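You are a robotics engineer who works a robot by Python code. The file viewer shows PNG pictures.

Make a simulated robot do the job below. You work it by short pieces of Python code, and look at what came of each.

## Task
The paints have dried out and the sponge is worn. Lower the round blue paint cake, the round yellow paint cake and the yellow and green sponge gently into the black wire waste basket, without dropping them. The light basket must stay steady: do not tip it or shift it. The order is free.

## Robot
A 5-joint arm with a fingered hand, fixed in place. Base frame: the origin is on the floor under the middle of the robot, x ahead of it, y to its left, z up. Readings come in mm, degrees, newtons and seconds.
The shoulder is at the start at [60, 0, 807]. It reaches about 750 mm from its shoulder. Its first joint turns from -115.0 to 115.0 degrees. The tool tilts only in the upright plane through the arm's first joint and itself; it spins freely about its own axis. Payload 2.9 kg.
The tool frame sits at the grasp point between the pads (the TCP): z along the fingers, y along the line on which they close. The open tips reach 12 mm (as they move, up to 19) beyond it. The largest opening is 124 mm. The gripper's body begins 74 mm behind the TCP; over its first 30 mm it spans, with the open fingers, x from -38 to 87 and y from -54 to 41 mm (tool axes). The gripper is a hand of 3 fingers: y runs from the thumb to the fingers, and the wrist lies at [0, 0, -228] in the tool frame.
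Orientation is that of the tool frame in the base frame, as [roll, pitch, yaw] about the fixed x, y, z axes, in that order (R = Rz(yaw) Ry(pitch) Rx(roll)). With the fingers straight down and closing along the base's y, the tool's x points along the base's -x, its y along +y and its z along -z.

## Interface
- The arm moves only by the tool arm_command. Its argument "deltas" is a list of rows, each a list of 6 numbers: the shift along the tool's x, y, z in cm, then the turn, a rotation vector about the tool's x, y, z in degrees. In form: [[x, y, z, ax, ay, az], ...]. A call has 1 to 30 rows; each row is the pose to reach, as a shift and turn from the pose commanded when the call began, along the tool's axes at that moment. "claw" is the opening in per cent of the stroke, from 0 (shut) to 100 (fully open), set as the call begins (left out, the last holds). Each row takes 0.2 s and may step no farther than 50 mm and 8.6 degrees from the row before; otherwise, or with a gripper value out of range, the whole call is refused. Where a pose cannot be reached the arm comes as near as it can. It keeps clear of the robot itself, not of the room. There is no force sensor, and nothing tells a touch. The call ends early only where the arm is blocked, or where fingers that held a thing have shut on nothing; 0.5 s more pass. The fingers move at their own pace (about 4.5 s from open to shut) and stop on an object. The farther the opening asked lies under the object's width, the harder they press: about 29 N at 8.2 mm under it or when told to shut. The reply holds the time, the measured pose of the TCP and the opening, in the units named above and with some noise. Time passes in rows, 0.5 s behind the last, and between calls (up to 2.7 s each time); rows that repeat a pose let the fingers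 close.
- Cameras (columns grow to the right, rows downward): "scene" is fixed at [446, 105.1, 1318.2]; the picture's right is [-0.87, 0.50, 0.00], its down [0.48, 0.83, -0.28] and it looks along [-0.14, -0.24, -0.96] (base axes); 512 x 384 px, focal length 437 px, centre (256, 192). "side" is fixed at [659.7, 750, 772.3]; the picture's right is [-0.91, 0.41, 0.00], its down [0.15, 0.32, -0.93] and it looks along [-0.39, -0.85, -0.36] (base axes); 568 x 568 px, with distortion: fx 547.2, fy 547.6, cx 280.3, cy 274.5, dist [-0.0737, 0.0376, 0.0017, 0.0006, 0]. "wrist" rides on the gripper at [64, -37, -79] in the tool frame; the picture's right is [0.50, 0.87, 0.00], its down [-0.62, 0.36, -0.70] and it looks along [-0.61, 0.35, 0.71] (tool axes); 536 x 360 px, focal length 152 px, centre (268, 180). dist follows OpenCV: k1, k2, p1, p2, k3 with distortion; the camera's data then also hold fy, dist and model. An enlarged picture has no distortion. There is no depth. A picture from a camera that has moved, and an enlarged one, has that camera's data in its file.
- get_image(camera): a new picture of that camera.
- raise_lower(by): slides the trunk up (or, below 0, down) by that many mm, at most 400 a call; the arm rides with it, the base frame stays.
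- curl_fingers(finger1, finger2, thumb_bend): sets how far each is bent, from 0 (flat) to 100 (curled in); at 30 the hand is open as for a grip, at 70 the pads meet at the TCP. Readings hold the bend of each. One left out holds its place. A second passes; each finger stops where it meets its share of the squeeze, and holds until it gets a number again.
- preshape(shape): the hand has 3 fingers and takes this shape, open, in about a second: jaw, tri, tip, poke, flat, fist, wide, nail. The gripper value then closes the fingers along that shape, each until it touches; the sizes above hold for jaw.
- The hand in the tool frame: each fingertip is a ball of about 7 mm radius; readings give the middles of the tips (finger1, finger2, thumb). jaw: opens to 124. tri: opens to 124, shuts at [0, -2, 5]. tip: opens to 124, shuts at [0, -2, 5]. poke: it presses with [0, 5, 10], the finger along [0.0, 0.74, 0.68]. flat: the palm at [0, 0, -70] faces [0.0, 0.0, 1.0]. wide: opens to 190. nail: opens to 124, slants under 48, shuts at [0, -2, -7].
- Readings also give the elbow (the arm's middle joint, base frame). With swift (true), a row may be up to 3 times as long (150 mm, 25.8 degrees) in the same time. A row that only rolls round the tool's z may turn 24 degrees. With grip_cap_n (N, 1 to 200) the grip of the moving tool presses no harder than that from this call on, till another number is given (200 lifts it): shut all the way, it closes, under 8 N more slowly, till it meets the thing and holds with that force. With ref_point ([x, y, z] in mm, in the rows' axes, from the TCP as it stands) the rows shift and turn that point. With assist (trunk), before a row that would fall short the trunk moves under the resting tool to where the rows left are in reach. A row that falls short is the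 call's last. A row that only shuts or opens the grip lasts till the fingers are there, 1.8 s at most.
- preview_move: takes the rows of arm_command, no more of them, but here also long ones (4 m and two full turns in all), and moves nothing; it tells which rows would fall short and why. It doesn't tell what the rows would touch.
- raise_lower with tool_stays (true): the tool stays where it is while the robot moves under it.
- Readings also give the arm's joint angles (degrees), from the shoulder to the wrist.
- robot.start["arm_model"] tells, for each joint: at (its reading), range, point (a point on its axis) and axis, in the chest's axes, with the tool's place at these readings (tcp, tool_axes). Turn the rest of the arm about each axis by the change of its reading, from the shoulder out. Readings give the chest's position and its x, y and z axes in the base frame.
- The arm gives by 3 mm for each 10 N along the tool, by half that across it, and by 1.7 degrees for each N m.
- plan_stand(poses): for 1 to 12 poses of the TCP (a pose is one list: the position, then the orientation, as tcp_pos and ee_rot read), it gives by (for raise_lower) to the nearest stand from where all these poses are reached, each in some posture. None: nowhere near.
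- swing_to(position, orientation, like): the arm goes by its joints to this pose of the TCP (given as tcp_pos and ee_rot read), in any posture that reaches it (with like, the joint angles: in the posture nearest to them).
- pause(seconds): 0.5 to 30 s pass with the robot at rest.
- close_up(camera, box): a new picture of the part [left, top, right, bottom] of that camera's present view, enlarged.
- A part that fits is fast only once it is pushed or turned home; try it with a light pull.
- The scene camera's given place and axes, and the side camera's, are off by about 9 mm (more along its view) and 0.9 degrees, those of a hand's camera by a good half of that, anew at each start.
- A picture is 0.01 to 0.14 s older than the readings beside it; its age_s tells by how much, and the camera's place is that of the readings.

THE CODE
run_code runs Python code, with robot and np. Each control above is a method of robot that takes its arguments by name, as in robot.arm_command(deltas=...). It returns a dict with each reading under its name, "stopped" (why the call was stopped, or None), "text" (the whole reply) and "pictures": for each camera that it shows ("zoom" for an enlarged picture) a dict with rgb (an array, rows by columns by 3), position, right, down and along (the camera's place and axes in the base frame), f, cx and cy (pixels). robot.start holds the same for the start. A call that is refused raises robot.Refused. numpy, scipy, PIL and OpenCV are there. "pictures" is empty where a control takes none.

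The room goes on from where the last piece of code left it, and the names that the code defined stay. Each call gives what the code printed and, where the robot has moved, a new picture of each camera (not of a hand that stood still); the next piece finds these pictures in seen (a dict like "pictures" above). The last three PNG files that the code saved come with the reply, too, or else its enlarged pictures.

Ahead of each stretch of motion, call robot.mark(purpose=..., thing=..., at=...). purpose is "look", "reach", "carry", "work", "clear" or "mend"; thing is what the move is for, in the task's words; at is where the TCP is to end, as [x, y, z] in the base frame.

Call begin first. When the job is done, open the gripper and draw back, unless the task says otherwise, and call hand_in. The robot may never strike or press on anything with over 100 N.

Request:
begin()

```text
The code runs in /workdir/runs/start0.
t: 0.0
tcp_pos: [280.5, -288.6, 712.3]
ee_rot: [180.0, 0.1, -179.9]
finger_gap: 124.0
shape: jaw
bend: [30.0, 30.0, 30.0]
fingertips: [[58.7, 34.0, 4.4], [-58.4, 33.3, 5.0], [-0.8, -68.9, 5.3]]
joint angles: [52.6, 27.2, 0.0, 100.7, 0.0, 52.1, -142.6]
elbow: [160.9, -126.0, 1053.8]
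trunk travel left (down, up): [-348.0, 642.0]
chest position: [0.1, 1.3, 807.6]
chest axes: [[1.0, 0.0, 0.0], [0.0, 1.0, 0.0], [0.0, 0.0, 1.0]]
at 0 s; pictures: scene, wrist, side
```

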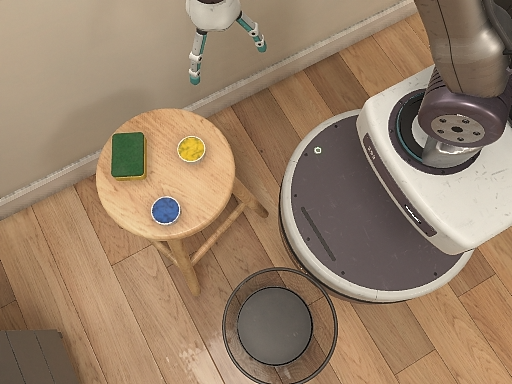

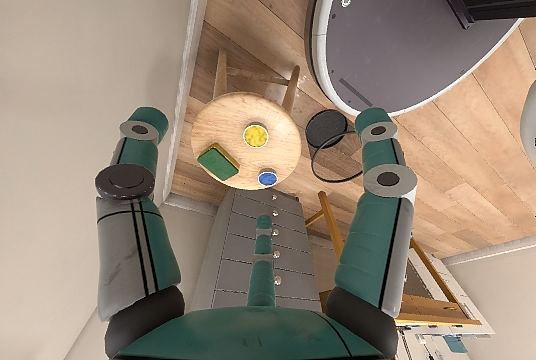

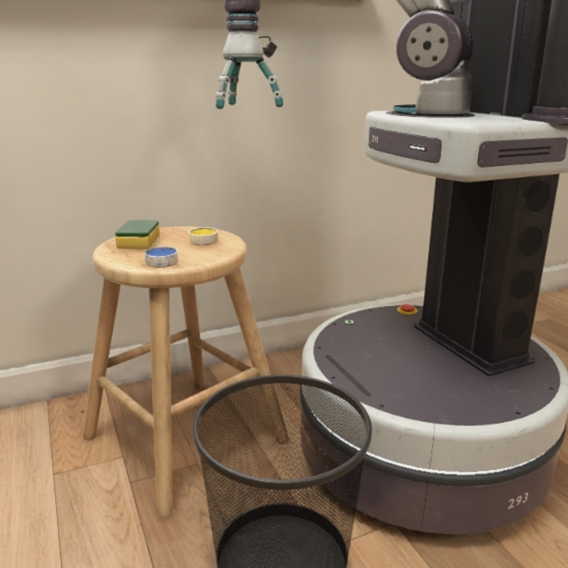

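```python
import json
from PIL import Image
s=robot.start
for k,v in s.items():
    if k!='pictures': print(k, v)
for c,p in s['pictures'].items():
    print(c,{k:(v if k!='rgb' else v.shape) for k,v in p.items()})
z1=robot.close_up(camera='scene',box=[90,100,250,245])
z2=robot.close_up(camera='side',box=[85,185,255,305])
z3=robot.close_up(camera='wrist',box=[185,85,315,195])
for z in (z1,z2,z3):
    print({k:(v if k!='rgb' else v.shape) for k,v in z['pictures']['zoom'].items()})
```

```text
stopped None
text t: 0.0
tcp_pos: [280.5, -288.6, 712.3]
ee_rot: [180.0, 0.1, -179.9]
finger_gap: 124.0
shape: jaw
bend: [30.0, 30.0, 30.0]
fingertips: [[58.7, 34.0, 4.4], [-58.4, 33.3, 5.0], [-0.8, -68.9, 5.3]]
joint angles: [52.6, 27.2, 0.0, 100.7, 0.0, 52.1, -142.6]
elbow: [160.9, -126.0, 1053.8]
trunk travel left (down, up): [-348.0, 642.0]
chest position: [0.1, 1.3, 807.6]
chest axes: [[1.0, 0.0, 0.0], [0.0, 1.0, 0.0], [0.0, 0.0, 1.0]]
t 0.0
tcp_pos [280.5, -288.6, 712.3]
ee_rot [180.0, 0.1, -179.9]
finger_gap 124.0
shape jaw
bend [30.0, 30.0, 30.0]
fingertips [[58.7, 34.0, 4.4], [-58.4, 33.3, 5.0], [-0.8, -68.9, 5.3]]
joint angles [52.6, 27.2, 0.0, 100.7, 0.0, 52.1, -142.6]
elbow [160.9, -126.0, 1053.8]
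trunk travel left (down, up) [-348.0, 642.0]
chest position [0.1, 1.3, 807.6]
chest axes [[1.0, 0.0, 0.0], [0.0, 1.0, 0.0], [0.0, 0.0, 1.0]]
arm_model {'at': [52.61, 27.2, 0.0, 100.69, 0.0, 52.11, -142.61], 'range': [[-112.0, 112.0], [-18.0, 155.0], [0.0, 0.0], [2.0, 147.0], [0.0, 0.0], [-115.0, 115.0], [-172.0, 172.0]], 'point': [[60.0, 0.0, -99.9], [60.0, 0.0, 0.1], [84.4, -32.0, 78.5], [159.3, -130.0, 246.4], [206.3, -191.4, 227.9], [280.0, -287.9, 133.4], [280.0, -287.9, 63.4]], 'axis': [[0.0, 0.0, -1.0], [0.7945, 0.6072, 0.0], [0.0, 0.0, 0.0], [0.7945, 0.6072, 0.0], [0.0, 0.0, 0.0], [0.7945, 0.6072, 0.0], [0.0, -0.0001, -1.0]], 'slides': [False, False, False, False, False, False, False], 'tcp': [280.0, -287.9, -94.7], 'tool_axes': [[-1.0, 0.0, 0.0], [0.0, 1.0, -0.0001], [0.0, -0.0001, -1.0]]}
scene {'position': array([ 446. ,  105.1, 1318.2]), 'right': array([-0.8667,  0.4987,  0.    ]), 'down': array([ 0.4788,  0.8321, -0.2798]), 'along': array([-0.1396, -0.2425, -0.9601]), 'f': 436.8, 'cx': 256.0, 'cy': 192.0, 'age_s': 0.069, 'rgb': (384, 512, 3)}
wrist {'position': array([ 215.4, -325. ,  791.3]), 'right': array([-0.5004,  0.8658, -0.001 ]), 'down': array([0.6161, 0.3568, 0.7022]), 'along': array([ 0.6084,  0.3508, -0.7119]), 'f': 151.5, 'cx': 268.0, 'cy': 180.0, 'age_s': 0.039, 'rgb': (360, 536, 3)}
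side {'position': array([659.7, 750. , 772.3]), 'right': array([-0.9107,  0.4131,  0.    ]), 'down': array([ 0.1468,  0.3237, -0.9347]), 'along': array([-0.3861, -0.8512, -0.3555]), 'f': 547.2, 'cx': 280.3, 'cy': 274.5, 'fy': 547.6, 'dist': array([-0.0737,  0.0376,  0.0017,  0.0006,  0.    ]), 'model': 'radial', 'age_s': 0.073, 'rgb': (568, 568, 3)}
{'position': array([ 446. ,  105.1, 1318.2]), 'right': array([-0.8667,  0.4987,  0.    ]), 'down': array([ 0.4788,  0.8321, -0.2798]), 'along': array([-0.1396, -0.2425, -0.9601]), 'f': 1156.7, 'cx': 483.8, 'cy': 243.6, 'age_s': 0.069, 'rgb': (384, 512, 3)}
{'position': array([659.7, 750. , 772.3]), 'right': array([-0.9107,  0.4131,  0.    ]), 'down': array([ 0.1468,  0.3237, -0.9347]), 'along': array([-0.3861, -0.8512, -0.3555]), 'f': 1802.7, 'cx': 651.2, 'cy': 382.8, 'age_s': 0.073, 'rgb': (568, 568, 3)}
{'position': array([ 215.4, -325. ,  791.3]), 'right': array([-0.5004,  0.8658, -0.001 ]), 'down': array([0.6161, 0.3568, 0.7022]), 'along': array([ 0.6084,  0.3508, -0.7119]), 'f': 495.7, 'cx': 326.9, 'cy': 310.9, 'age_s': 0.039, 'rgb': (360, 536, 3)}
at 0 s; pictures: 002_zoom.png, 003_zoom.png, 004_zoom.png
```

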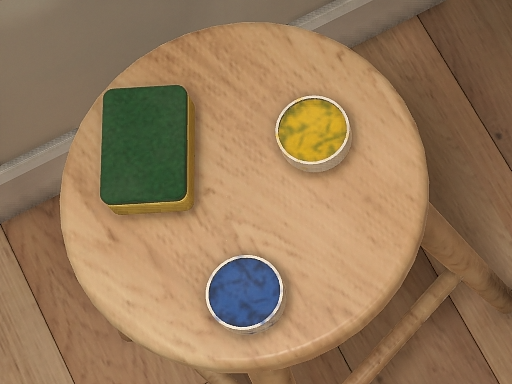

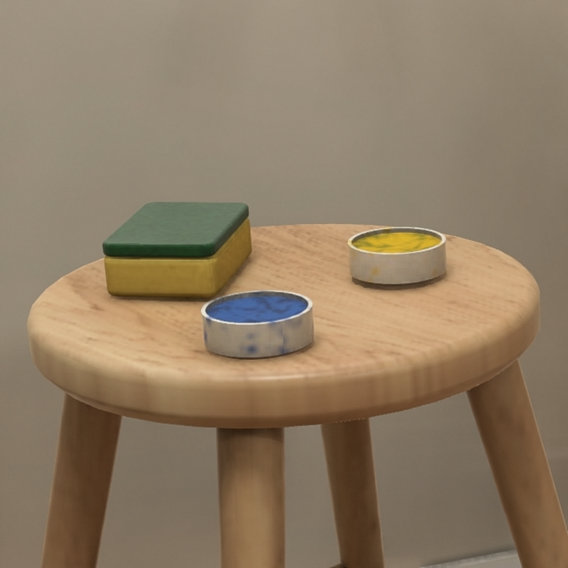

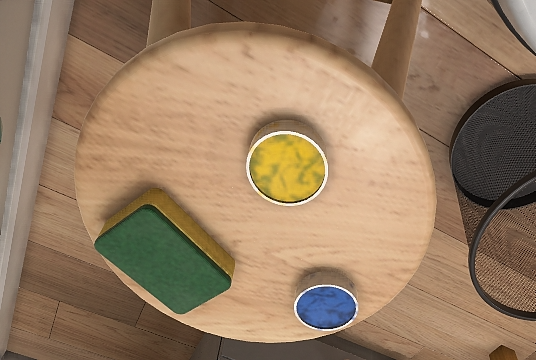

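```python
import cv2
Z={}
def zoom(name,cam,box):
    p=robot.close_up(camera=cam,box=box)['pictures']['zoom']
    Z[name]=p
    Image.fromarray(p['rgb']).save(f'z_{name}.png')
    return p
Z['sc']=z1['pictures']['zoom'];Z['sd']=z2['pictures']['zoom'];Z['wr']=z3['pictures']['zoom']
def ray(p,u,v):
    if 'dist' in p:
        K=np.array([[p['f'],0,p['cx']],[0,p['fy'],p['cy']],[0,0,1]])
        x,y=cv2.undistortPoints(np.array([[[u,v]]],float),K,np.array(p['dist'])).ravel()
    else:
        x=(u-p['cx'])/p['f'];y=(v-p['cy'])/p['f']
    d=x*np.array(p['right'])+y*np.array(p['down'])+np.array(p['along'])
    return np.array(p['position'],float),d/np.linalg.norm(d)
def tri(obs):
    A=np.zeros((3,3));b=np.zeros(3);R=[]
    for p,u,v in obs:
        o,d=ray(p,u,v);M=np.eye(3)-np.outer(d,d);A+=M;b+=M@o;R.append((o,M))
    X=np.linalg.solve(A,b)
    return X.round(1),[round(float(np.linalg.norm(M@(X-o))),1) for o,M in R]
def onz(p,u,v,z):
    o,d=ray(p,u,v);return o+d*(z-o[2])/d[2]
def proj(p,X):
    X=np.atleast_2d(X)-np.array(p['position'])
    x=X@np.array(p['right']);y=X@np.array(p['down']);z=X@np.array(p['along'])
    x=x/z;y=y/z
    if 'dist' in p:
        k1,k2,p1,p2,k3=p['dist'];r2=x*x+y*y;rad=1+k1*r2+k2*r2**2+k3*r2**3
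        x,y=x*rad+2*p1*x*y+p2*(r2+2*x*x),y*rad+p1*(r2+2*y*y)+2*p2*x*y
    return np.stack([p['cx']+p['f']*x,p['cy']+p.get('fy',p['f'])*y],1)
sc,sd,wr=Z['sc'],Z['sd'],Z['wr']
for n,o in dict(yel=[(sc,313,130),(sd,397,240),(wr,287,168)],blue=[(sc,244.5,292),(sd,257.5,307),(wr,326,307)]).items():
    print(n,tri(o),tri(o[:2]),tri(o[1:]),tri([o[0],o[2]]))
zoom('b_sc','scene',[200,255,370,384]);zoom('b_sd','side',[175,360,385,568]);zoom('b_wr','wrist',[290,100,380,190])
```

```text
yel (array([ 381.5, -258.5,  468.3]), [11.0, 11.9, 3.5]) (array([ 382.4, -252.2,  472.3]), [10.9, 10.9]) (array([ 374.3, -260.8,  470.9]), [5.9, 5.9]) (array([ 390.2, -261. ,  455.9]), [2.3, 2.3])
blue (array([ 486.7, -166.5,  469.4]), [11.5, 12.3, 2.9]) (array([ 486.7, -162. ,  472.8]), [11.6, 11.6]) (array([ 478.2, -170. ,  471.2]), [5.6, 5.6]) (array([ 496.6, -167. ,  460.7]), [2.9, 2.9])
at 0 s; pictures: z_b_sc.png, z_b_sd.png, z_b_wr.png
```

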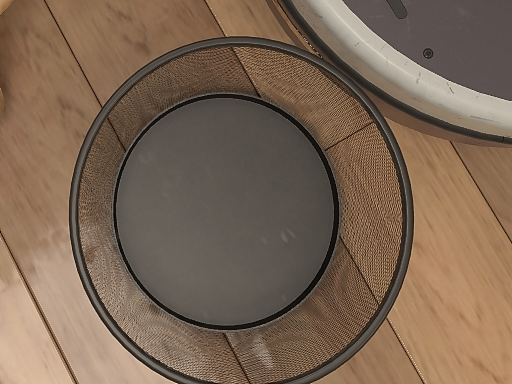

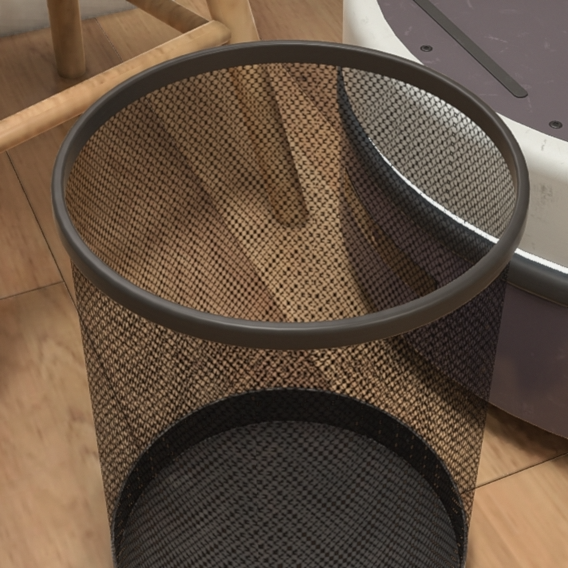

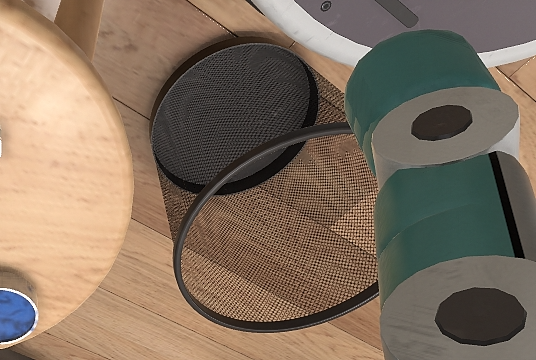

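```python
from scipy.spatial.transform import Rotation as Rot
def Rof(r): return Rot.from_euler('xyz',r,degrees=True).as_matrix()
tips=np.array(s['tcp_pos'])+np.array(s['fingertips'])@Rof(s['ee_rot']).T
print(tips)
zoom('f_sc','scene',[175,5,285,95]);zoom('f_sd','side',[200,20,300,120]);
for n in ('f_sc','f_sd'): print(proj(Z[n],tips))
zoom('base_sc','scene',[270,100,480,310])
```

```text
[[ 221.74851708 -254.702489    707.79755593]
 [ 338.8504293  -255.19810847  707.40193479]
 [ 281.42950091 -357.49848265  707.00140434]]
[[406.37561081 173.77918641]
 [132.00339611 310.30922467]
 [139.58012226  42.32895345]]
[[407.26797125 477.49992579]
 [ 85.31544779 487.56759263]
 [148.63727208 468.27659468]]
at 0 s; pictures: z_f_sc.png, z_f_sd.png, z_base_sc.png
```

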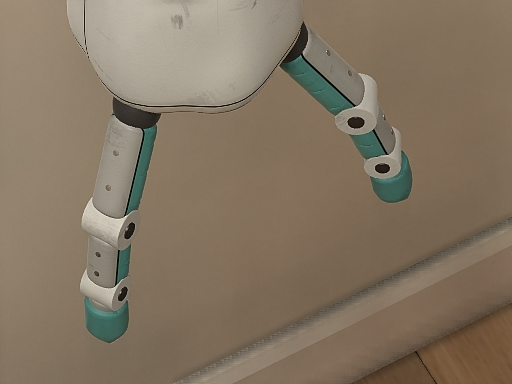

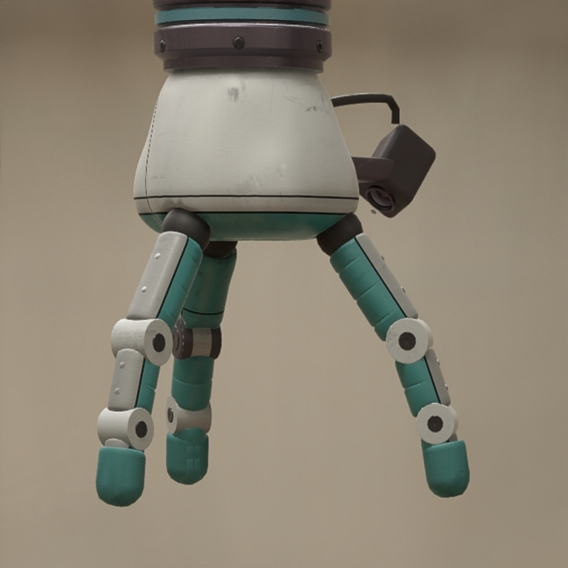

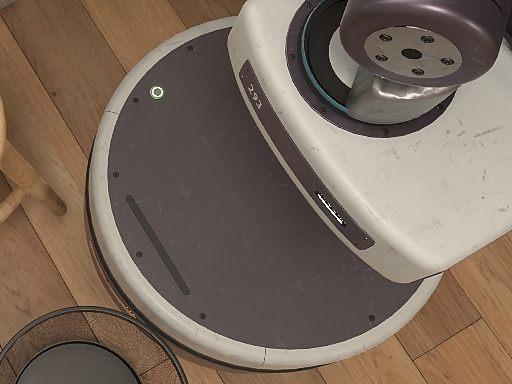

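```python
zoom('base_sd','side',[295,280,568,553]);zoom('base_wr','wrist',[295,0,475,120]);zoom('st_sd','side',[70,290,310,530])
```

```text
at 0 s; pictures: z_base_sd.png, z_base_wr.png, z_st_sd.png
```

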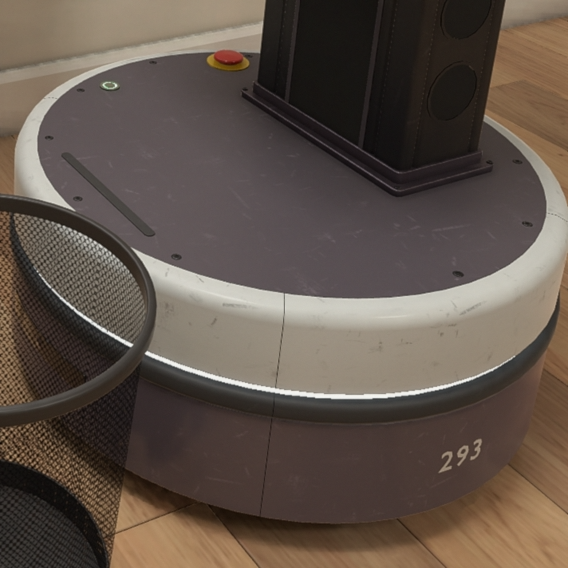

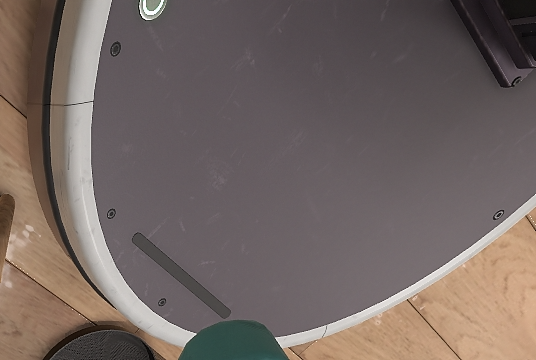

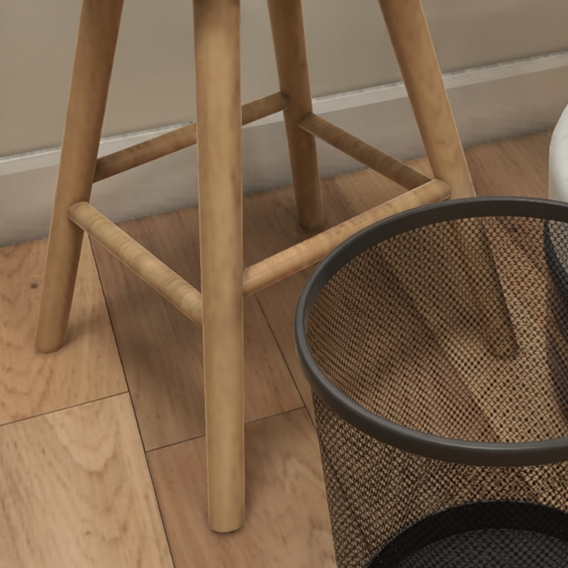

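```python
from scipy.optimize import least_squares
camof={'sc':0,'sd':1,'wr':2}
def ci(n): return camof[n.split('_')[-1]]
def corr(p,c):
    # c: dpos(3, camera axes), drot(3, camera axes, deg)
    q=dict(p);B=np.stack([p['right'],p['down'],p['along']],1)
    U,_,Vt=np.linalg.svd(B);B=U@Vt
    q['position']=np.array(p['position'])+B@c[:3]
    B2=B@Rot.from_rotvec(np.radians(c[3:6])).as_matrix()
    q['right'],q['down'],q['along']=B2.T
    return q
pts={
'A':[('base_sc',190,48),('base_sd',153,62)],
'B':[('base_sc',135,100),('base_sd',80,90),('base_wr',115,49)],
'C':[('base_sc',116,175),('base_sd',48.5,138),('base_wr',111,214)],
'D':[('base_sc',139,254),('base_sd',78,199),('base_wr',162,302)],
'E':[('base_sc',203,316),('base_sd',176,257)],
'F':[('base_sc',372,318),('base_sd',457.5,274),('base_wr',498,214.5)],
'G':[('base_sc',156.5,92),('base_sd',110,85.5)],
'yel':[('sc',313,130),('sd',397,240),('wr',287,168)],
'blue':[('sc',244.5,292),('sd',257.5,307),('wr',326,307)],
}
known=[(tips[0],'f_sc',392,185),(tips[1],'f_sc',106.5,323),(tips[0],'f_sd',447,478),(tips[1],'f_sd',119,487),(tips[2],'f_sd',187,467)]
names=list(pts)
X0=np.array([tri([(Z[n],u,v) for n,u,v in pts[k]])[0] for k in names])
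def res(x,show=False):
    C=x[:18].reshape(3,6);X=x[18:].reshape(-1,3);r=[]
    for k,Xk in zip(names,X):
        for n,u,v in pts[k]:
            e=proj(corr(Z[n],C[ci(n)]),Xk)[0]-[u,v];r+=list(e/0.8)
            if show: print(k,n,e.round(1))
    for Xk,n,u,v in known:
        e=proj(corr(Z[n],C[ci(n)]),Xk)[0]-[u,v];r+=list(e/3.5)
        if show: print('tip',n,e.round(1))
    sig=np.array([[5,5,8,.55,.55,.55]]*2+[[3,3,4,.3,.3,.3]])
    r+=list((C/sig).ravel())
    # screws on one level, symmetric about y=0
    zz=X[:6,2];r+=list((zz-zz.mean())/0.5)
    r+=[(X[2,1]+X[3,1])/2,(X[1,1]+X[4,1])/2,(X[2,0]-X[3,0])/1,(X[1,0]-X[4,0])/1.5]
    return np.array(r)
sol=least_squares(res,np.r_[np.zeros(18),X0.ravel()])
res(sol.x,True)
CC=sol.x[:18].reshape(3,6);print(CC.round(2))
for k,X,x0 in zip(names,sol.x[18:].reshape(-1,3),X0): print(k,X.round(1),np.hypot(*X[:2]).round(1),np.degrees(np.arctan2(X[1],X[0])).round(1),x0)
```

```text
A base_sc [1.4 0.8]
A base_sd [-1.  -1.4]
B base_sc [-3.4  1. ]
B base_sd [-6.3 -1.6]
B base_wr [0.3 4.2]
C base_sc [-2.7  3.3]
C base_sd [-4.3  0.4]
C base_wr [1.3 4.4]
D base_sc [2.  1.2]
D base_sd [2.1 0.5]
D base_wr [ 5.  -4.1]
E base_sc [ 3.5 -6.2]
E base_sd [ 8.2 -2.2]
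F base_sc [-4.   1.9]
F base_sd [0.7 3.3]
F base_wr [-0.5 -4. ]
G base_sc [ 1.4 -0.1]
G base_sd [-1.1  0.2]
yel sc [0.9 1.7]
yel sd [ 0.3 -0.7]
yel wr [-1.5 -0.4]
blue sc [1.6 2.3]
blue sd [ 0.3 -1. ]
blue wr [-2.9 -0.8]
tip f_sc [ -8.5 -17.1]
tip f_sc [ -0.2 -35.9]
tip f_sd [-16.2   8. ]
tip f_sd [4.  8.1]
tip f_sd [10.5  3.3]
[[ 21.86 -36.93 -28.92  -3.49   0.14  -3.91]
 [ 65.31  -7.29 -67.38  -1.17  -3.27  -1.63]
 [  4.58   7.63  22.2   -1.53   4.27  -0.68]]
A [   4.4 -192.3  238.4] 192.4 -88.7 [   4.6 -213.7  246.1]
B [ 122.5 -159.1  238.5] 200.8 -52.4 [ 112.7 -192.5  238.8]
C [199.7 -67.9 238.7] 211.0 -18.8 [ 195.7 -109.7  239.5]
D [215.3  47.4 238.7] 220.4 12.4 [226.2   2.6 240. ]
E [168.4 154.4 237.4] 228.5 42.5 [201.3 121.  249.2]
F [-25.6 265.  241. ] 266.2 95.5 [  2.9 229.7 239.5]
G [  80.4 -155.   236.5] 174.6 -62.6 [  83.5 -179.   247.6]
yel [ 391.5 -223.   466. ] 450.6 -29.7 [ 381.5 -258.5  468.3]
blue [ 493.4 -124.7  467.4] 509.0 -14.2 [ 486.7 -166.5  469.4]
at 0 s; pictures: none, as the robot has not moved
```

```python
ang=np.radians([-90,-60,-30,0,30,90])
def res(x,show=False,ring=True):
    C=x[:18].reshape(3,6);X=x[18:-2].reshape(-1,3);Rr,x0=x[-2:];r=[]
    for k,Xk in zip(names,X):
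        for n,u,v in pts[k]:
            e=proj(corr(Z[n],C[ci(n)]),Xk)[0]-[u,v];r+=list(e/0.8)
            if show: print(k,n,e.round(1))
    for Xk,n,u,v in known:
        e=proj(corr(Z[n],C[ci(n)]),Xk)[0]-[u,v];r+=list(e/3.5)
        if show: print('tip',n,e.round(1))
    sig=np.array([[5,5,8,.55,.55,.55]]*2+[[3,3,4,.3,.3,.3]])
    r+=list((C/sig).ravel())
    zz=X[:6,2];r+=list((zz-zz.mean())/0.5)
    if ring:
        r+=list((X[:6,0]-x0-Rr*np.cos(ang))/1)+list((X[:6,1]-Rr*np.sin(ang))/1)
    r+=[x0/3,(Rr-222)/50]
    return np.array(r)
for ring in (False,True):
    sol=least_squares(lambda x:res(x,ring=ring),np.r_[np.zeros(18),X0.ravel(),222,0])
    res(sol.x,ring)
    CC=sol.x[:18].reshape(3,6);print(CC.round(2),sol.x[-2:],sol.cost)
    for k,X,x0 in zip(names,sol.x[18:-2].reshape(-1,3),X0): print(k,X.round(1),np.hypot(*X[:2]).round(1),np.degrees(np.arctan2(X[1],X[0])).round(1),x0)
```

```text
[[ 6.68 -2.62  9.29  0.39  0.09 -0.37]
 [-4.48 -0.7   0.37 -0.04 -0.41 -0.14]
 [ 1.46  1.17  1.93  0.11  0.07 -0.04]] [222.   0.] 7.92123367780711
A [   1.  -225.8  242.6] 225.8 -89.8 [   4.6 -213.7  246.1]
B [ 113.3 -196.1  242.5] 226.5 -60.0 [ 112.7 -192.5  238.8]
C [ 195.3 -113.6  242.6] 226.0 -30.2 [ 195.7 -109.7  239.5]
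D [224.8  -2.1 242.6] 224.8 -0.5 [226.2   2.6 240. ]
E [194.7 109.7 242.6] 223.4 29.4 [201.3 121.  249.2]
F [  1.4 221.8 242.6] 221.8 89.6 [  2.9 229.7 239.5]
G [  79.6 -190.6  243.5] 206.6 -67.3 [  83.5 -179.   247.6]
yel [ 381.5 -259.8  469.3] 461.6 -34.3 [ 381.5 -258.5  468.3]
blue [ 485.5 -168.   469.7] 513.8 -19.1 [ 486.7 -166.5  469.4]
A base_sc [-0.2  0.1]
A base_sd [ 0.1 -0.1]
B base_sc [-0.1 -0.1]
B base_sd [ 0.2 -0.2]
B base_wr [0.1 0.1]
C base_sc [-0.5  0.1]
C base_sd [ 0.2 -0.2]
C base_wr [ 0.2 -0.1]
D base_sc [0.4 0.5]
D base_sd [-0.5 -0.1]
D base_wr [ 0.1 -0.3]
E base_sc [-0.   0.2]
E base_sd [-0.   0.1]
F base_sc [-0.2 -0.3]
F base_sd [0.2 0.2]
F base_wr [-0.1 -0.1]
G base_sc [ 0.5 -0. ]
G base_sd [-0.3  0. ]
yel sc [-0.3 -0.5]
yel sd [0.4 0.3]
yel wr [0.1 0.4]
blue sc [0.3 0.3]
blue sd [-0.2 -0.2]
blue wr [-0.3 -0.3]
tip f_sc [-2.9  1. ]
tip f_sc [ 4.5 -1.4]
tip f_sd [-4. -1.]
tip f_sd [4.  0.1]
tip f_sd [-2.4  0.5]
[[ 6.42 -3.01  6.79  0.28  0.13 -0.36]
 [-4.45  0.01 -3.69 -0.06 -0.39 -0.15]
 [ 1.7   1.38  1.99  0.09  0.1   0.02]] [224.43213908   0.6318361 ] 8.575398805661308
A [   0.5 -224.4  241.5] 224.4 -89.9 [   4.6 -213.7  246.1]
B [ 113.  -194.7  241.4] 225.1 -59.9 [ 112.7 -192.5  238.8]
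C [ 195.2 -112.1  241.4] 225.1 -29.9 [ 195.7 -109.7  239.5]
D [ 2.249e+02 -1.000e-01  2.415e+02] 224.9 -0.0 [226.2   2.6 240. ]
E [194.8 112.1 241.5] 224.7 29.9 [201.3 121.  249.2]
F [  0.8 224.4 241.6] 224.4 89.8 [  2.9 229.7 239.5]
G [  79.3 -189.1  242.4] 205.1 -67.3 [  83.5 -179.   247.6]
yel [ 381.9 -259.1  468.7] 461.5 -34.1 [ 381.5 -258.5  468.3]
blue [ 486.3 -167.1  469. ] 514.2 -19.0 [ 486.7 -166.5  469.4]
at 0 s; pictures: none, as the robot has not moved
```

```python
def Q(n): return corr(Z[n],CC[ci(n)])
def fitcircle(obs,x0,fixz=None):
    def r(x):
        z=x[2] if fixz is None else fixz
        return [np.hypot(*(onz(Q(n),u,v,z)[:2]-x[:2]))-x[3] for n,u,v in obs]+[1e-3*(x[2]-x0[2])]
    so=least_squares(r,x0);return so.x.round(1),np.round(so.fun,1)
print('yel',fitcircle([('sc',275,130),('sc',351,130),('sc',313,95.5),('sc',313,165),('sd',348,241),('sd',446,239),('sd',397,227),('sd',397,254),('wr',247,168),('wr',328,168),('wr',287,130),('wr',287,206)],[382,-259,469,30]))
print('blue',fitcircle([('sc',206,292),('sc',283.5,292),('sc',244,254),('sc',244,330),('sd',201,309),('sd',314,305),('sd',257,290.5),('sd',257,324),('wr',294,307),('wr',358,307),('wr',326,283),('wr',326,331)],[486,-167,469,30]))
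rim=[('b_sc',69,215),('b_sc',414,215),('b_sc',240,36),('b_sc',118,90),('b_sc',363,339),('b_sd',52,195),('b_sd',530,188),('b_sd',290,41)]
print('rim outer',fitcircle(rim,[390,100,290,130]))
rimc=[('b_sc',74,215),('b_sc',409,215),('b_sc',240,41),('b_sd',58,192),('b_sd',524,185),('b_sd',290,44),('b_sd',290,327),('b_wr',177,262),('b_wr',265,330),('b_wr',330,130)]
print('rim top',fitcircle(rimc,[390,100,290,130]))
bot=[('b_sc',117,210),('b_sc',333,210),('b_sc',225,97),('b_sc',225,324),('b_sd',290,420)]
print('bottom',fitcircle(bot,[390,100,5,100]),fitcircle(bot[:4],[390,100,5,100],4))
st=[('sc',61,200),('sc',429,185),('sc',250,22),('sd',28,325),('sd',541,300),('wr',75,160),('wr',437,210),('wr',270,343)]
print('stool',fitcircle(st,[440,-245,450,140],445))
# front-bottom of cakes
for nm,c,r,u,v in (('yel',[381.9,-259.1],29,397,284),('blue',[486.3,-167.1],29,258,357)):
    p=Q('sd');d=p['position'][:2]-c;d/=np.linalg.norm(d);xy=c+d*r
    o,dd=ray(p,u,v);t=np.linalg.norm(xy-o[:2])/np.linalg.norm(dd[:2]);print(nm,'bottom z',o+t*dd)
zoom('sp_sc','scene',[100,125,160,188]);zoom('sp_sd','side',[105,205,170,265]);zoom('sp_wr','wrist',[190,135,245,187])
```

```text
yel (array([ 382.4, -258.3,  469.1,   29.2]), array([ 0.2,  0.9,  0.4, -0.3, -0.1, -0.1, -0.5, -0.3, -0.3, -0.6, -0. ,
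        0.8,  0. ]))
blue (array([ 486.6, -166.6,  469.3,   29.3]), array([-0.3, -0.2,  1.2, -0.9, -0.2,  0.7, -1. , -0.3, -0.4, -0.5, -0. ,
        1.9,  0. ]))
rim outer (array([390.3, 138.9, 286.8, 129.4]), array([ 1.2,  0.5, -0.8, -0.8, -2. ,  0.2,  1.7,  0.1, -0. ]))
rim top (array([391.2, 140.6, 288.4, 126.5]), array([ 0.2, -0.8, -0.1, -0.7,  1.2, -1.2, -1.3,  0.5,  1.3,  0.9, -0. ]))
bottom (array([391.4, 140.6,   4. , 104.3]), array([-0.3, -0.3,  0.3,  0.3, -0. , -0. ])) (array([391.4, 140.6,   5. , 104.3]), array([-0.3, -0.3,  0.3,  0.3,  0. ]))
stool (array([ 450.6, -250. ,  450. ,  146.4]), array([-1.6, -0.5,  0.7, -0.5,  0.6,  0.3, -1. ,  2. ,  0. ]))
yel bottom z [ 391.24497245 -231.60052953  450.51834812]
blue bottom z [ 493.56499967 -138.96833715  451.00233263]
at 0 s; pictures: z_sp_sc.png, z_sp_sd.png, z_sp_wr.png
```

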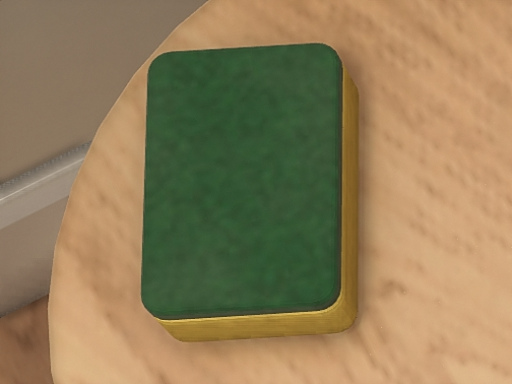

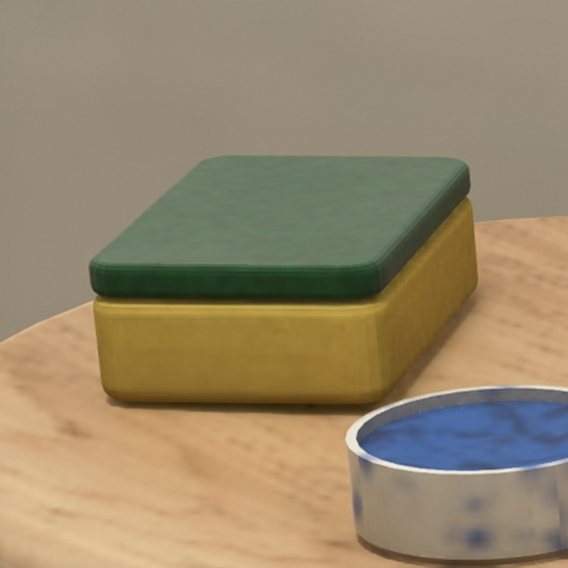

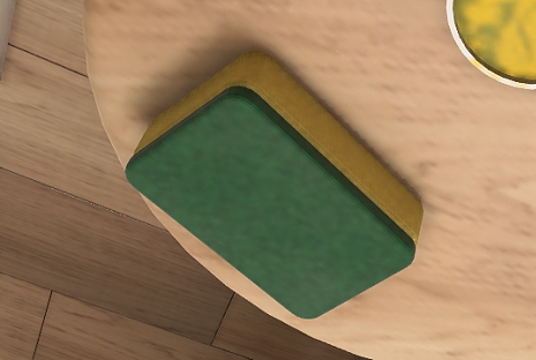

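```python
cs=[[('sp_sc',148,52),('sp_sd',209,155),('sp_wr',119,176)],
[('sp_sc',341,41),('sp_sd',474,158),('sp_wr',237,89)],
[('sp_sc',337,303),('sp_sd',377,266),('sp_wr',421,257)],
[('sp_sc',140,313),('sp_sd',83,264),('sp_wr',306,325)]]
P=[]
for c in cs:
    X,e=tri([(Q(n),u,v) for n,u,v in c]);P.append(X);print(X,e)
P=np.array(P);print(P.mean(0))
for i in range(4):
    d=P[(i+1)%4]-P[i];print(np.linalg.norm(d).round(1),np.degrees(np.arctan2(d[1],d[0])).round(1))
# wall
for u,v in ((0,217),(100,180),(210,115),(410,12)):
    print(onz(corr(s['pictures']['scene'],CC[0]),u,v,0).round())
for z in (20,60,100,200,300,460,550):
    print(z,robot.plan_stand(poses=[[391,141,z,180,0,180]])['text'])
```

```text
[ 509.7 -363.4  481.6] [0.9, 0.9, 0.9]
[ 451.8 -336.   481. ] [1.2, 0.8, 0.9]
[ 492.1 -251.7  481.5] [0.1, 0.2, 0.3]
[ 550.4 -279.3  482.1] [0.8, 0.7, 0.8]
[ 501.   -307.6   481.55]
64.1 154.7
93.4 64.4
64.5 -25.3
93.4 -115.8
[ 965. -550.    0.]
[ 650. -509.    0.]
[ 242. -538.    0.]
[-570. -544.    0.]
20 by: -300.0
60 by: -300.0
100 by: -300.0
200 by: -200.0
300 by: -100.0
460 by: 0.0
550 by: 0.0
at 0 s; pictures: scene, wrist, side
```

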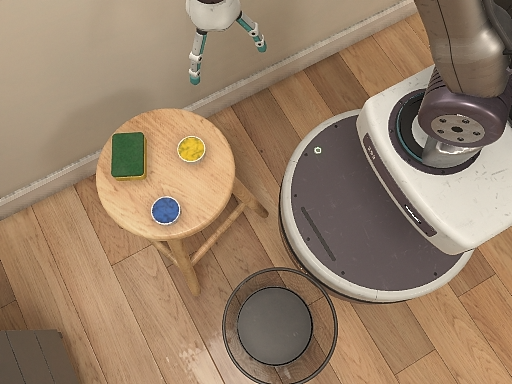

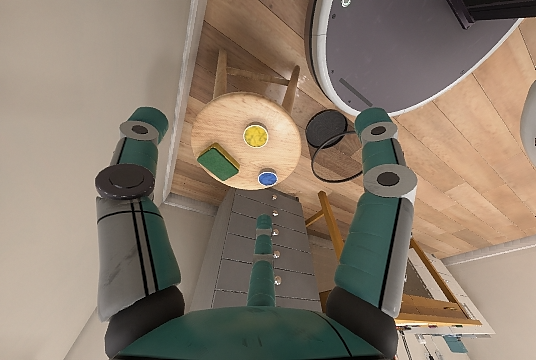

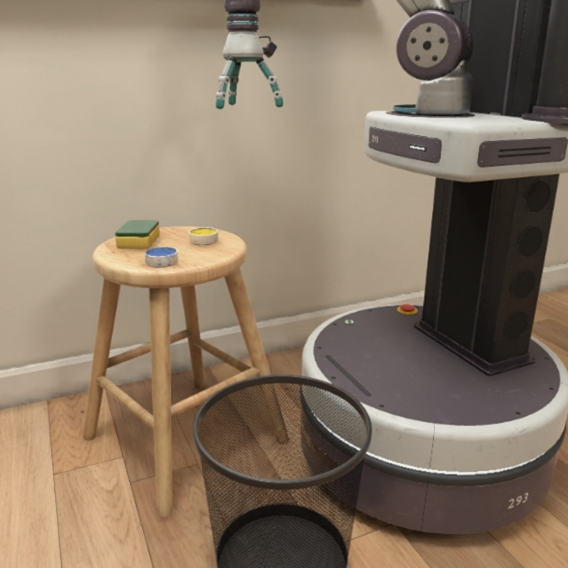

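```python
from scipy.interpolate import CubicSpline
def Rt(pos,az,tilt=0.):
    a=np.radians(az);y=np.array([np.cos(a),np.sin(a),0]);z=np.array([0,0,-1.]);x=np.cross(y,z)
    R=np.stack([x,y,z],1)
    b=np.arctan2(pos[1],pos[0]-60);ax=np.array([np.sin(b),-np.cos(b),0])
    return Rot.from_rotvec(ax*np.radians(tilt)).as_matrix()@R
cur=np.array([280,-287.9,712.3,90,0.])   # x y z az tilt (commanded)
def path(wps,vmax=36,rnd=40,ramp=3,vend=None,start=None):
    """polyline with rounded corners, smooth speed; returns list of 5-vectors"""
    W=[np.array(cur if start is None else start,float)]+[np.array(w,float) for w in wps]
    D=[W[0]]
    for i in range(1,len(W)-1):
        a,b,c=W[i-1],W[i],W[i+1]
        la=np.linalg.norm((b-a)[:3]);lc=np.linalg.norm((c-b)[:3])
        r=rnd[i-1] if hasattr(rnd,'__len__') else rnd
        p=b+(a-b)*min(r/la,.5 if i>1 else .95);q=b+(c-b)*min(r/lc,.5 if i<len(W)-2 else .95)
        for t in np.linspace(0,1,20): D.append((1-t)**2*p+2*t*(1-t)*b+t*t*q)
    D.append(W[-1]);D=np.array(D)
    dd=np.diff(D,axis=0)
    ds=np.maximum(np.linalg.norm(dd[:,:3],axis=1)/vmax,np.hypot(dd[:,3],dd[:,4])/7.5)+1e-9
    S=np.r_[0,np.cumsum(ds)]
    re=ramp if vend is None else vend
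    n=1
    while True:
        k=np.arange(n)+.5;v=np.minimum(1,np.minimum(k/ramp,(n-k)/re))
        if v.sum()>=S[-1]:break
        n+=1
    sv=np.cumsum(v)/v.sum()*S[-1]
    return np.stack([np.interp(sv,S,D[:,j]) for j in range(5)],1)
def rows(Pp):
    R0=Rt(cur[:3],cur[3],cur[4]);out=[]
    for p in Pp:
        R=Rt(p[:3],p[3],p[4])
        out.append([float(v) for v in np.r_[R0.T@(p[:3]-cur[:3])/10,np.degrees(Rot.from_matrix(R0.T@R).as_rotvec())]])
    return out
def show(r):
    print({k:r.get(k) for k in ('stopped','t','tcp_pos','ee_rot','finger_gap','bend','fingertips','joint angles','chest position')})
def go(wps,claw=None,cap=None,**kw):
    global cur,last
    Pp=path(wps,**kw);a=dict(deltas=rows(Pp))
    if claw is not None:a['claw']=claw
    if cap is not None:a['grip_cap_n']=cap
    last=robot.arm_command(**a);cur=Pp[-1].copy();print(len(Pp),'rows; aim',cur.round(1));show(last)
    return last
def prev(wps,**kw):
    Pp=path(wps,**kw);print(len(Pp),robot.preview_move(deltas=rows(Pp))['text'])
SP=np.array([501,-307.6]);u=np.array([np.cos(np.radians(154.6)),np.sin(np.radians(154.6))])
G=SP+23*u;print(G)
print(Rt([*G,475],34.6,2).round(3))
for tl in (0,2,3):
    prev([[*G,570,34.6,tl],[*G,475,34.6,tl]])
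```

```text
[ 480.22328826 -297.73449193]
[[-0.567  0.823  0.028]
 [ 0.823  0.568 -0.02 ]
 [-0.033  0.012 -0.999]]
13 every row is in reach
fingertips at the last pose, as now bent (base frame): [[475.0, -230.0, 470.0], [542.0, -327.0, 470.0], [423.0, -337.0, 470.0]]
13 every row is in reach
fingertips at the last pose, as now bent (base frame): [[475.0, -230.0, 469.0], [542.0, -327.0, 473.0], [424.0, -337.0, 469.0]]
13 every row is in reach
fingertips at the last pose, as now bent (base frame): [[475.0, -230.0, 468.0], [542.0, -327.0, 474.0], [424.0, -337.0, 469.0]]
at 0 s; pictures: scene, wrist, side
```

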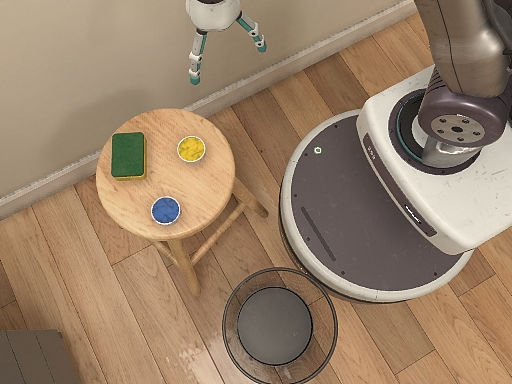

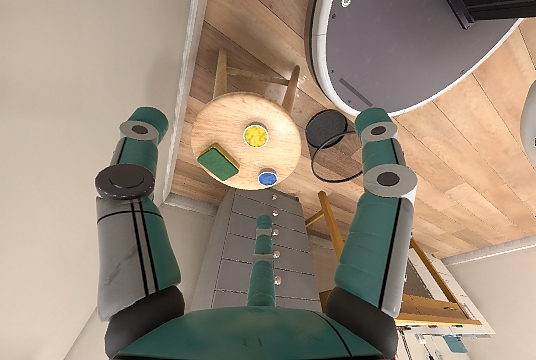

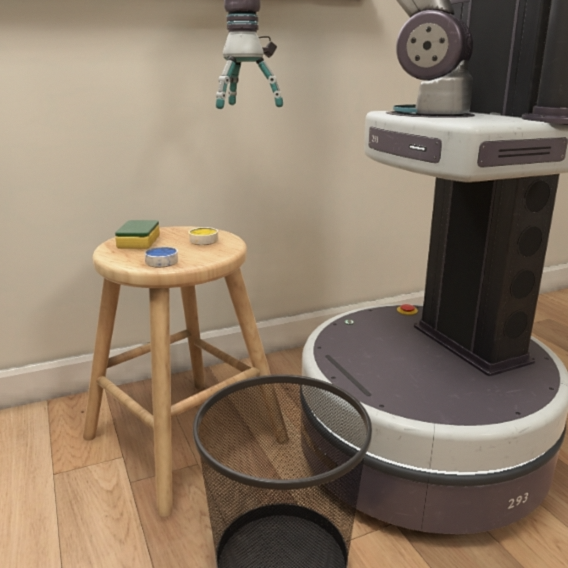

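```python
robot.mark(purpose='reach',thing='yellow and green sponge',at=[float(G[0]),float(G[1]),475])
r=go([[*G,565,34.6,1],[*G,522,34.6,1]],rnd=40)
zoom('h_sd','side',[70,20,330,280]);
w=robot.get_image(camera='wrist')['pictures']['wrist'];Z['h_wr']=w
zoom('h2_wr','wrist',[170,90,366,290])
```

```text
12 rows; aim [ 480.2 -297.7  522.    34.6    1. ]
{'stopped': None, 't': 3.0, 'tcp_pos': [480.6, -297.8, 520.6], 'ee_rot': [179.7, 0.9, 124.5], 'finger_gap': 124.0, 'bend': [30.0, 30.0, 30.0], 'fingertips': [[58.7, 34.0, 4.4], [-58.4, 33.3, 5.0], [-0.8, -68.9, 5.3]], 'joint angles': [35.3, 79.8, 0.0, 38.1, 0.0, 61.1, -69.8], 'chest position': [1.1, 0.5, 807.0]}
at 3 s; pictures: scene, wrist, side, z_h_sd.png, z_h2_wr.png
```

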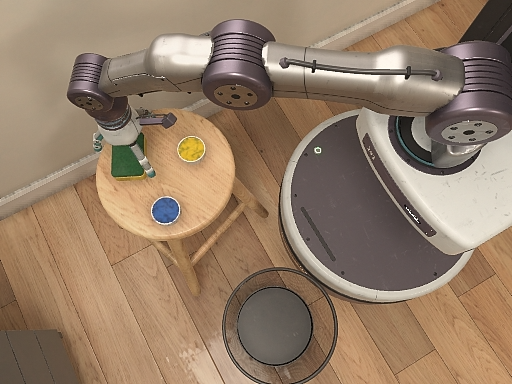

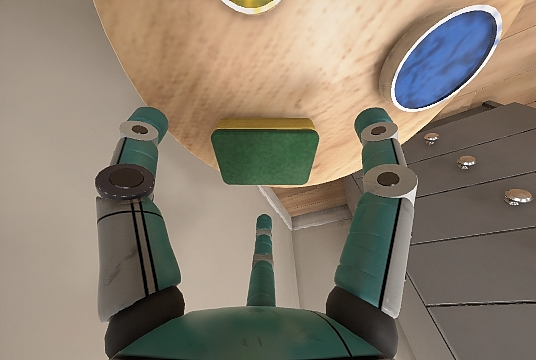

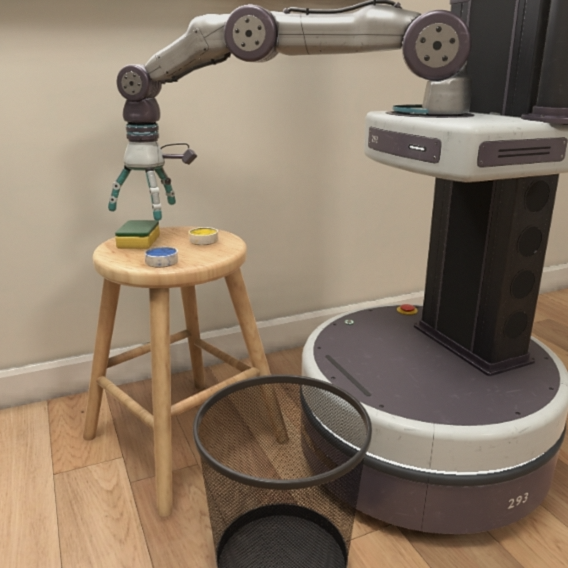

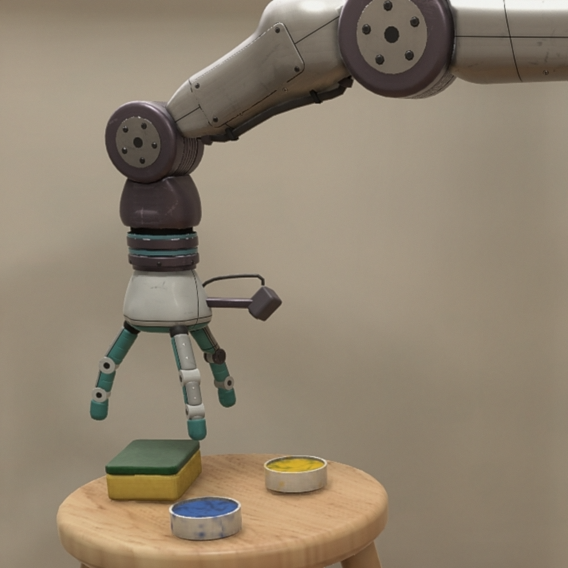

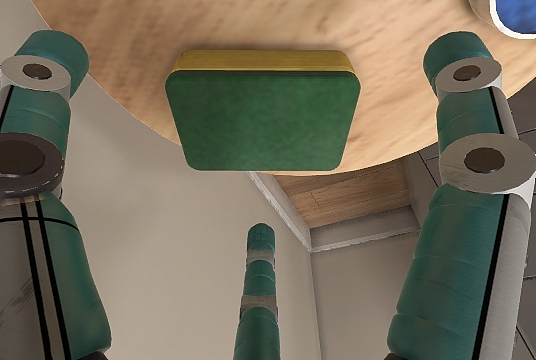

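```python
p=Q('h2_wr')
print(proj(p,P).round(1))
c4=np.array([onz(p,a,b,481) for a,b in ((190,171),(161,75),(363,76),(340,171))]);print(c4.round(1),c4.mean(0))
def tipsW(r): return np.array(r['tcp_pos'])+np.array(r['fingertips'])@Rof(r['ee_rot']).T
T=tipsW(last);print(T.round(1));print(proj(p,T).round(1),proj(Q('h_sd'),T).round(1))
print('bottom near edge',proj(p,np.array([[451.8,-336,450.5],[492.1,-251.7,450.5]])))
v=np.array([-u[1],u[0]])
print('along u',((c4[:,:2]-G)@u).round(1),'along v',((c4[:,:2]-G)@v).round(1),((T[:,:2]-G)@u).round(1),((T[:,:2]-G)@v).round(1))
```

```text
[[189.7 171.6]
 [162.2  78.8]
 [360.1  80.1]
 [336.  173. ]]
[[ 509.8 -363.4  481. ]
 [ 450.  -335.2  481. ]
 [ 490.9 -250.   481. ]
 [ 550.9 -276.7  481. ]] [ 500.41013704 -306.3112172   481.        ]
[[ 475.4 -230.2  515.5]
 [ 541.2 -327.1  516.7]
 [ 424.3 -337.5  515. ]]
[[441.5  63.8]
 [261.6 231.1]
 [ 71.9  62.4]] [[197.6 432.8]
 [102.3 414. ]
 [227.  401.3]]
bottom near edge [[177.32748352  51.28024175]
 [346.7839553   51.89959593]]
along u [-54.9  11.2  10.8 -54.8] along v [ 46.7  46.8 -47.7 -49.3] [ 33.3 -67.7  33.4] [-58.9   0.4  59.9]
at 3 s; pictures: none, as the robot has not moved
```

```python
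G=G-1.5*u-0.8*v
r=go([[*G,476,34.6,1]],cap=8,vmax=18,ramp=1.5)
print(tipsW(r).round(1))
r=robot.curl_fingers(finger1=62,finger2=37,thumb_bend=62);show(r);last=r
zoom('g_sd','side',[90,150,210,270]);zoom('g_wr','wrist',[120,90,416,300]);
```

```text
4 rows; aim [ 481.9 -297.7  476.    34.6    1. ]
{'stopped': None, 't': 4.2, 'tcp_pos': [481.5, -297.4, 476.6], 'ee_rot': [179.7, 0.8, 124.5], 'finger_gap': 124.0, 'bend': [30.0, 30.0, 30.0], 'fingertips': [[58.7, 34.0, 4.4], [-58.4, 33.3, 5.0], [-0.8, -68.9, 5.3]], 'joint angles': [35.2, 90.5, 0.0, 24.8, 0.0, 63.7, -69.7], 'chest position': [1.1, 0.4, 807.0]}
[[ 476.3 -229.8  471.6]
 [ 542.1 -326.7  472.6]
 [ 425.2 -337.1  471. ]]
{'stopped': None, 't': 5.4, 'tcp_pos': [481.7, -297.6, 476.8], 'ee_rot': [179.7, 0.9, 124.5], 'finger_gap': 65.9, 'bend': [42.0, 32.0, 33.0], 'fingertips': [[42.6, 24.0, 9.7], [-56.2, 32.6, 4.6], [-0.2, -44.9, 11.2]], 'joint angles': [35.2, 90.5, 0.0, 24.9, 0.0, 63.6, -69.7], 'chest position': [1.1, 0.4, 807.0]}
at 5 s; pictures: scene, wrist, side, z_g_sd.png, z_g_wr.png
```

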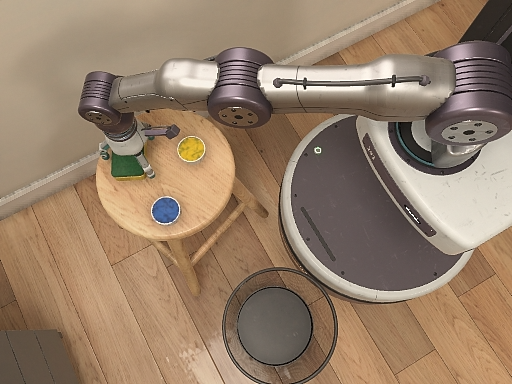

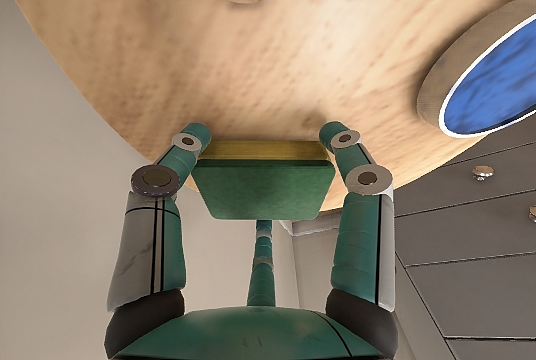

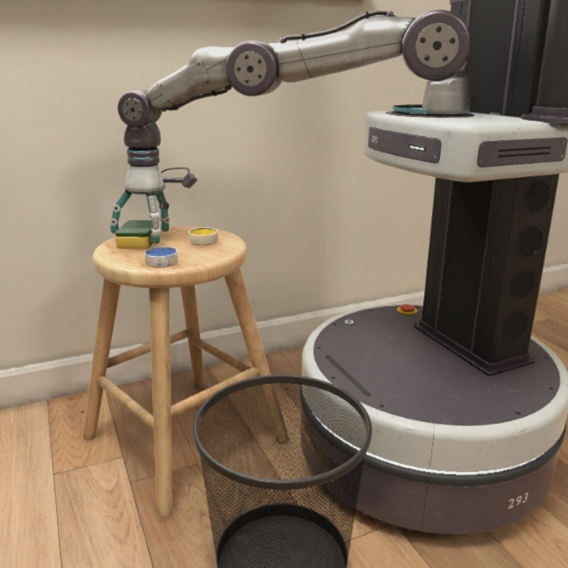

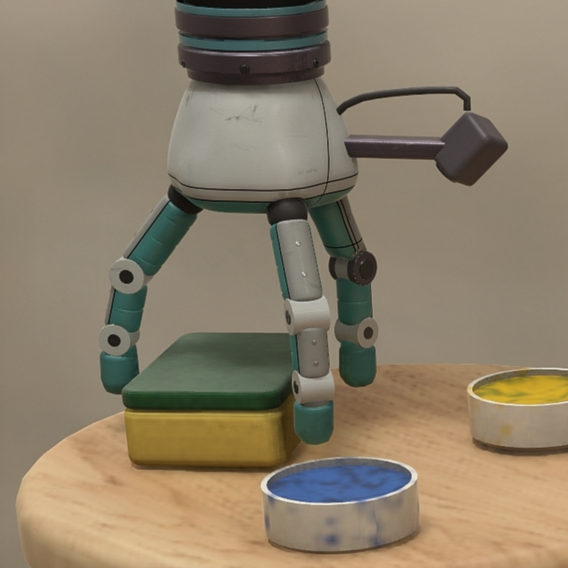

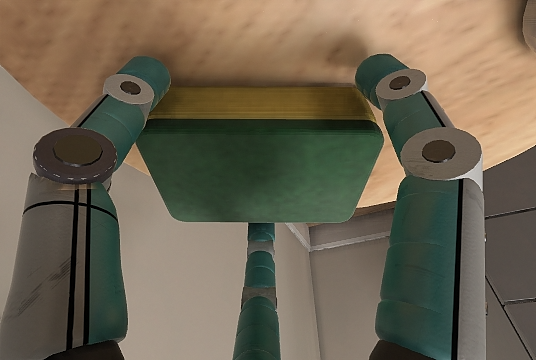

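```python
r=robot.get_image(camera='wrist');print(r['text'])
zoom('g_sd','side',[90,150,210,270]);zoom('g_wr','wrist',[120,90,416,300]);
```

```text
taken
at 5 s; pictures: z_g_sd.png, z_g_wr.png
```

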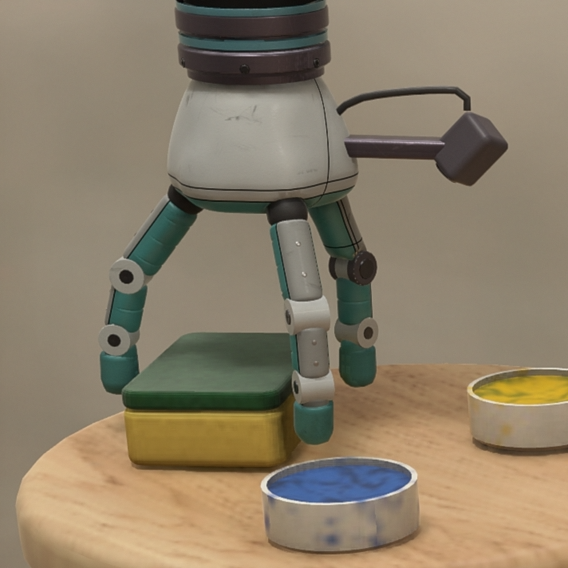

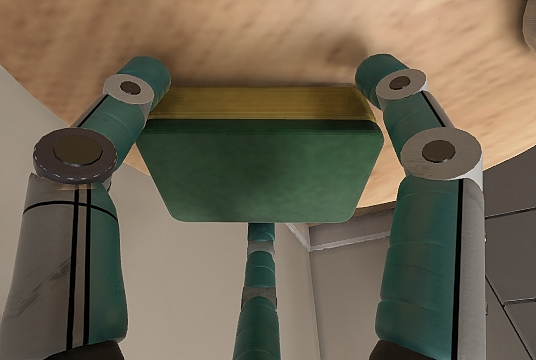

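```python
r=robot.pause(seconds=1.0);show(r);last=r
zoom('g_sd','side',[90,150,210,270]);zoom('g_wr','wrist',[120,90,416,300]);
```

```text
{'stopped': None, 't': 6.4, 'tcp_pos': [481.7, -297.5, 476.7], 'ee_rot': [179.7, 0.9, 124.5], 'finger_gap': 34.7, 'bend': [55.0, 36.0, 62.0], 'fingertips': [[23.7, 14.0, 9.1], [-52.2, 28.7, 5.4], [0.0, -30.1, 9.7]], 'joint angles': [35.2, 90.5, 0.0, 24.8, 0.0, 63.6, -69.7], 'chest position': [1.1, 0.4, 807.0]}
at 6 s; pictures: scene, wrist, side, z_g_sd.png, z_g_wr.png
```

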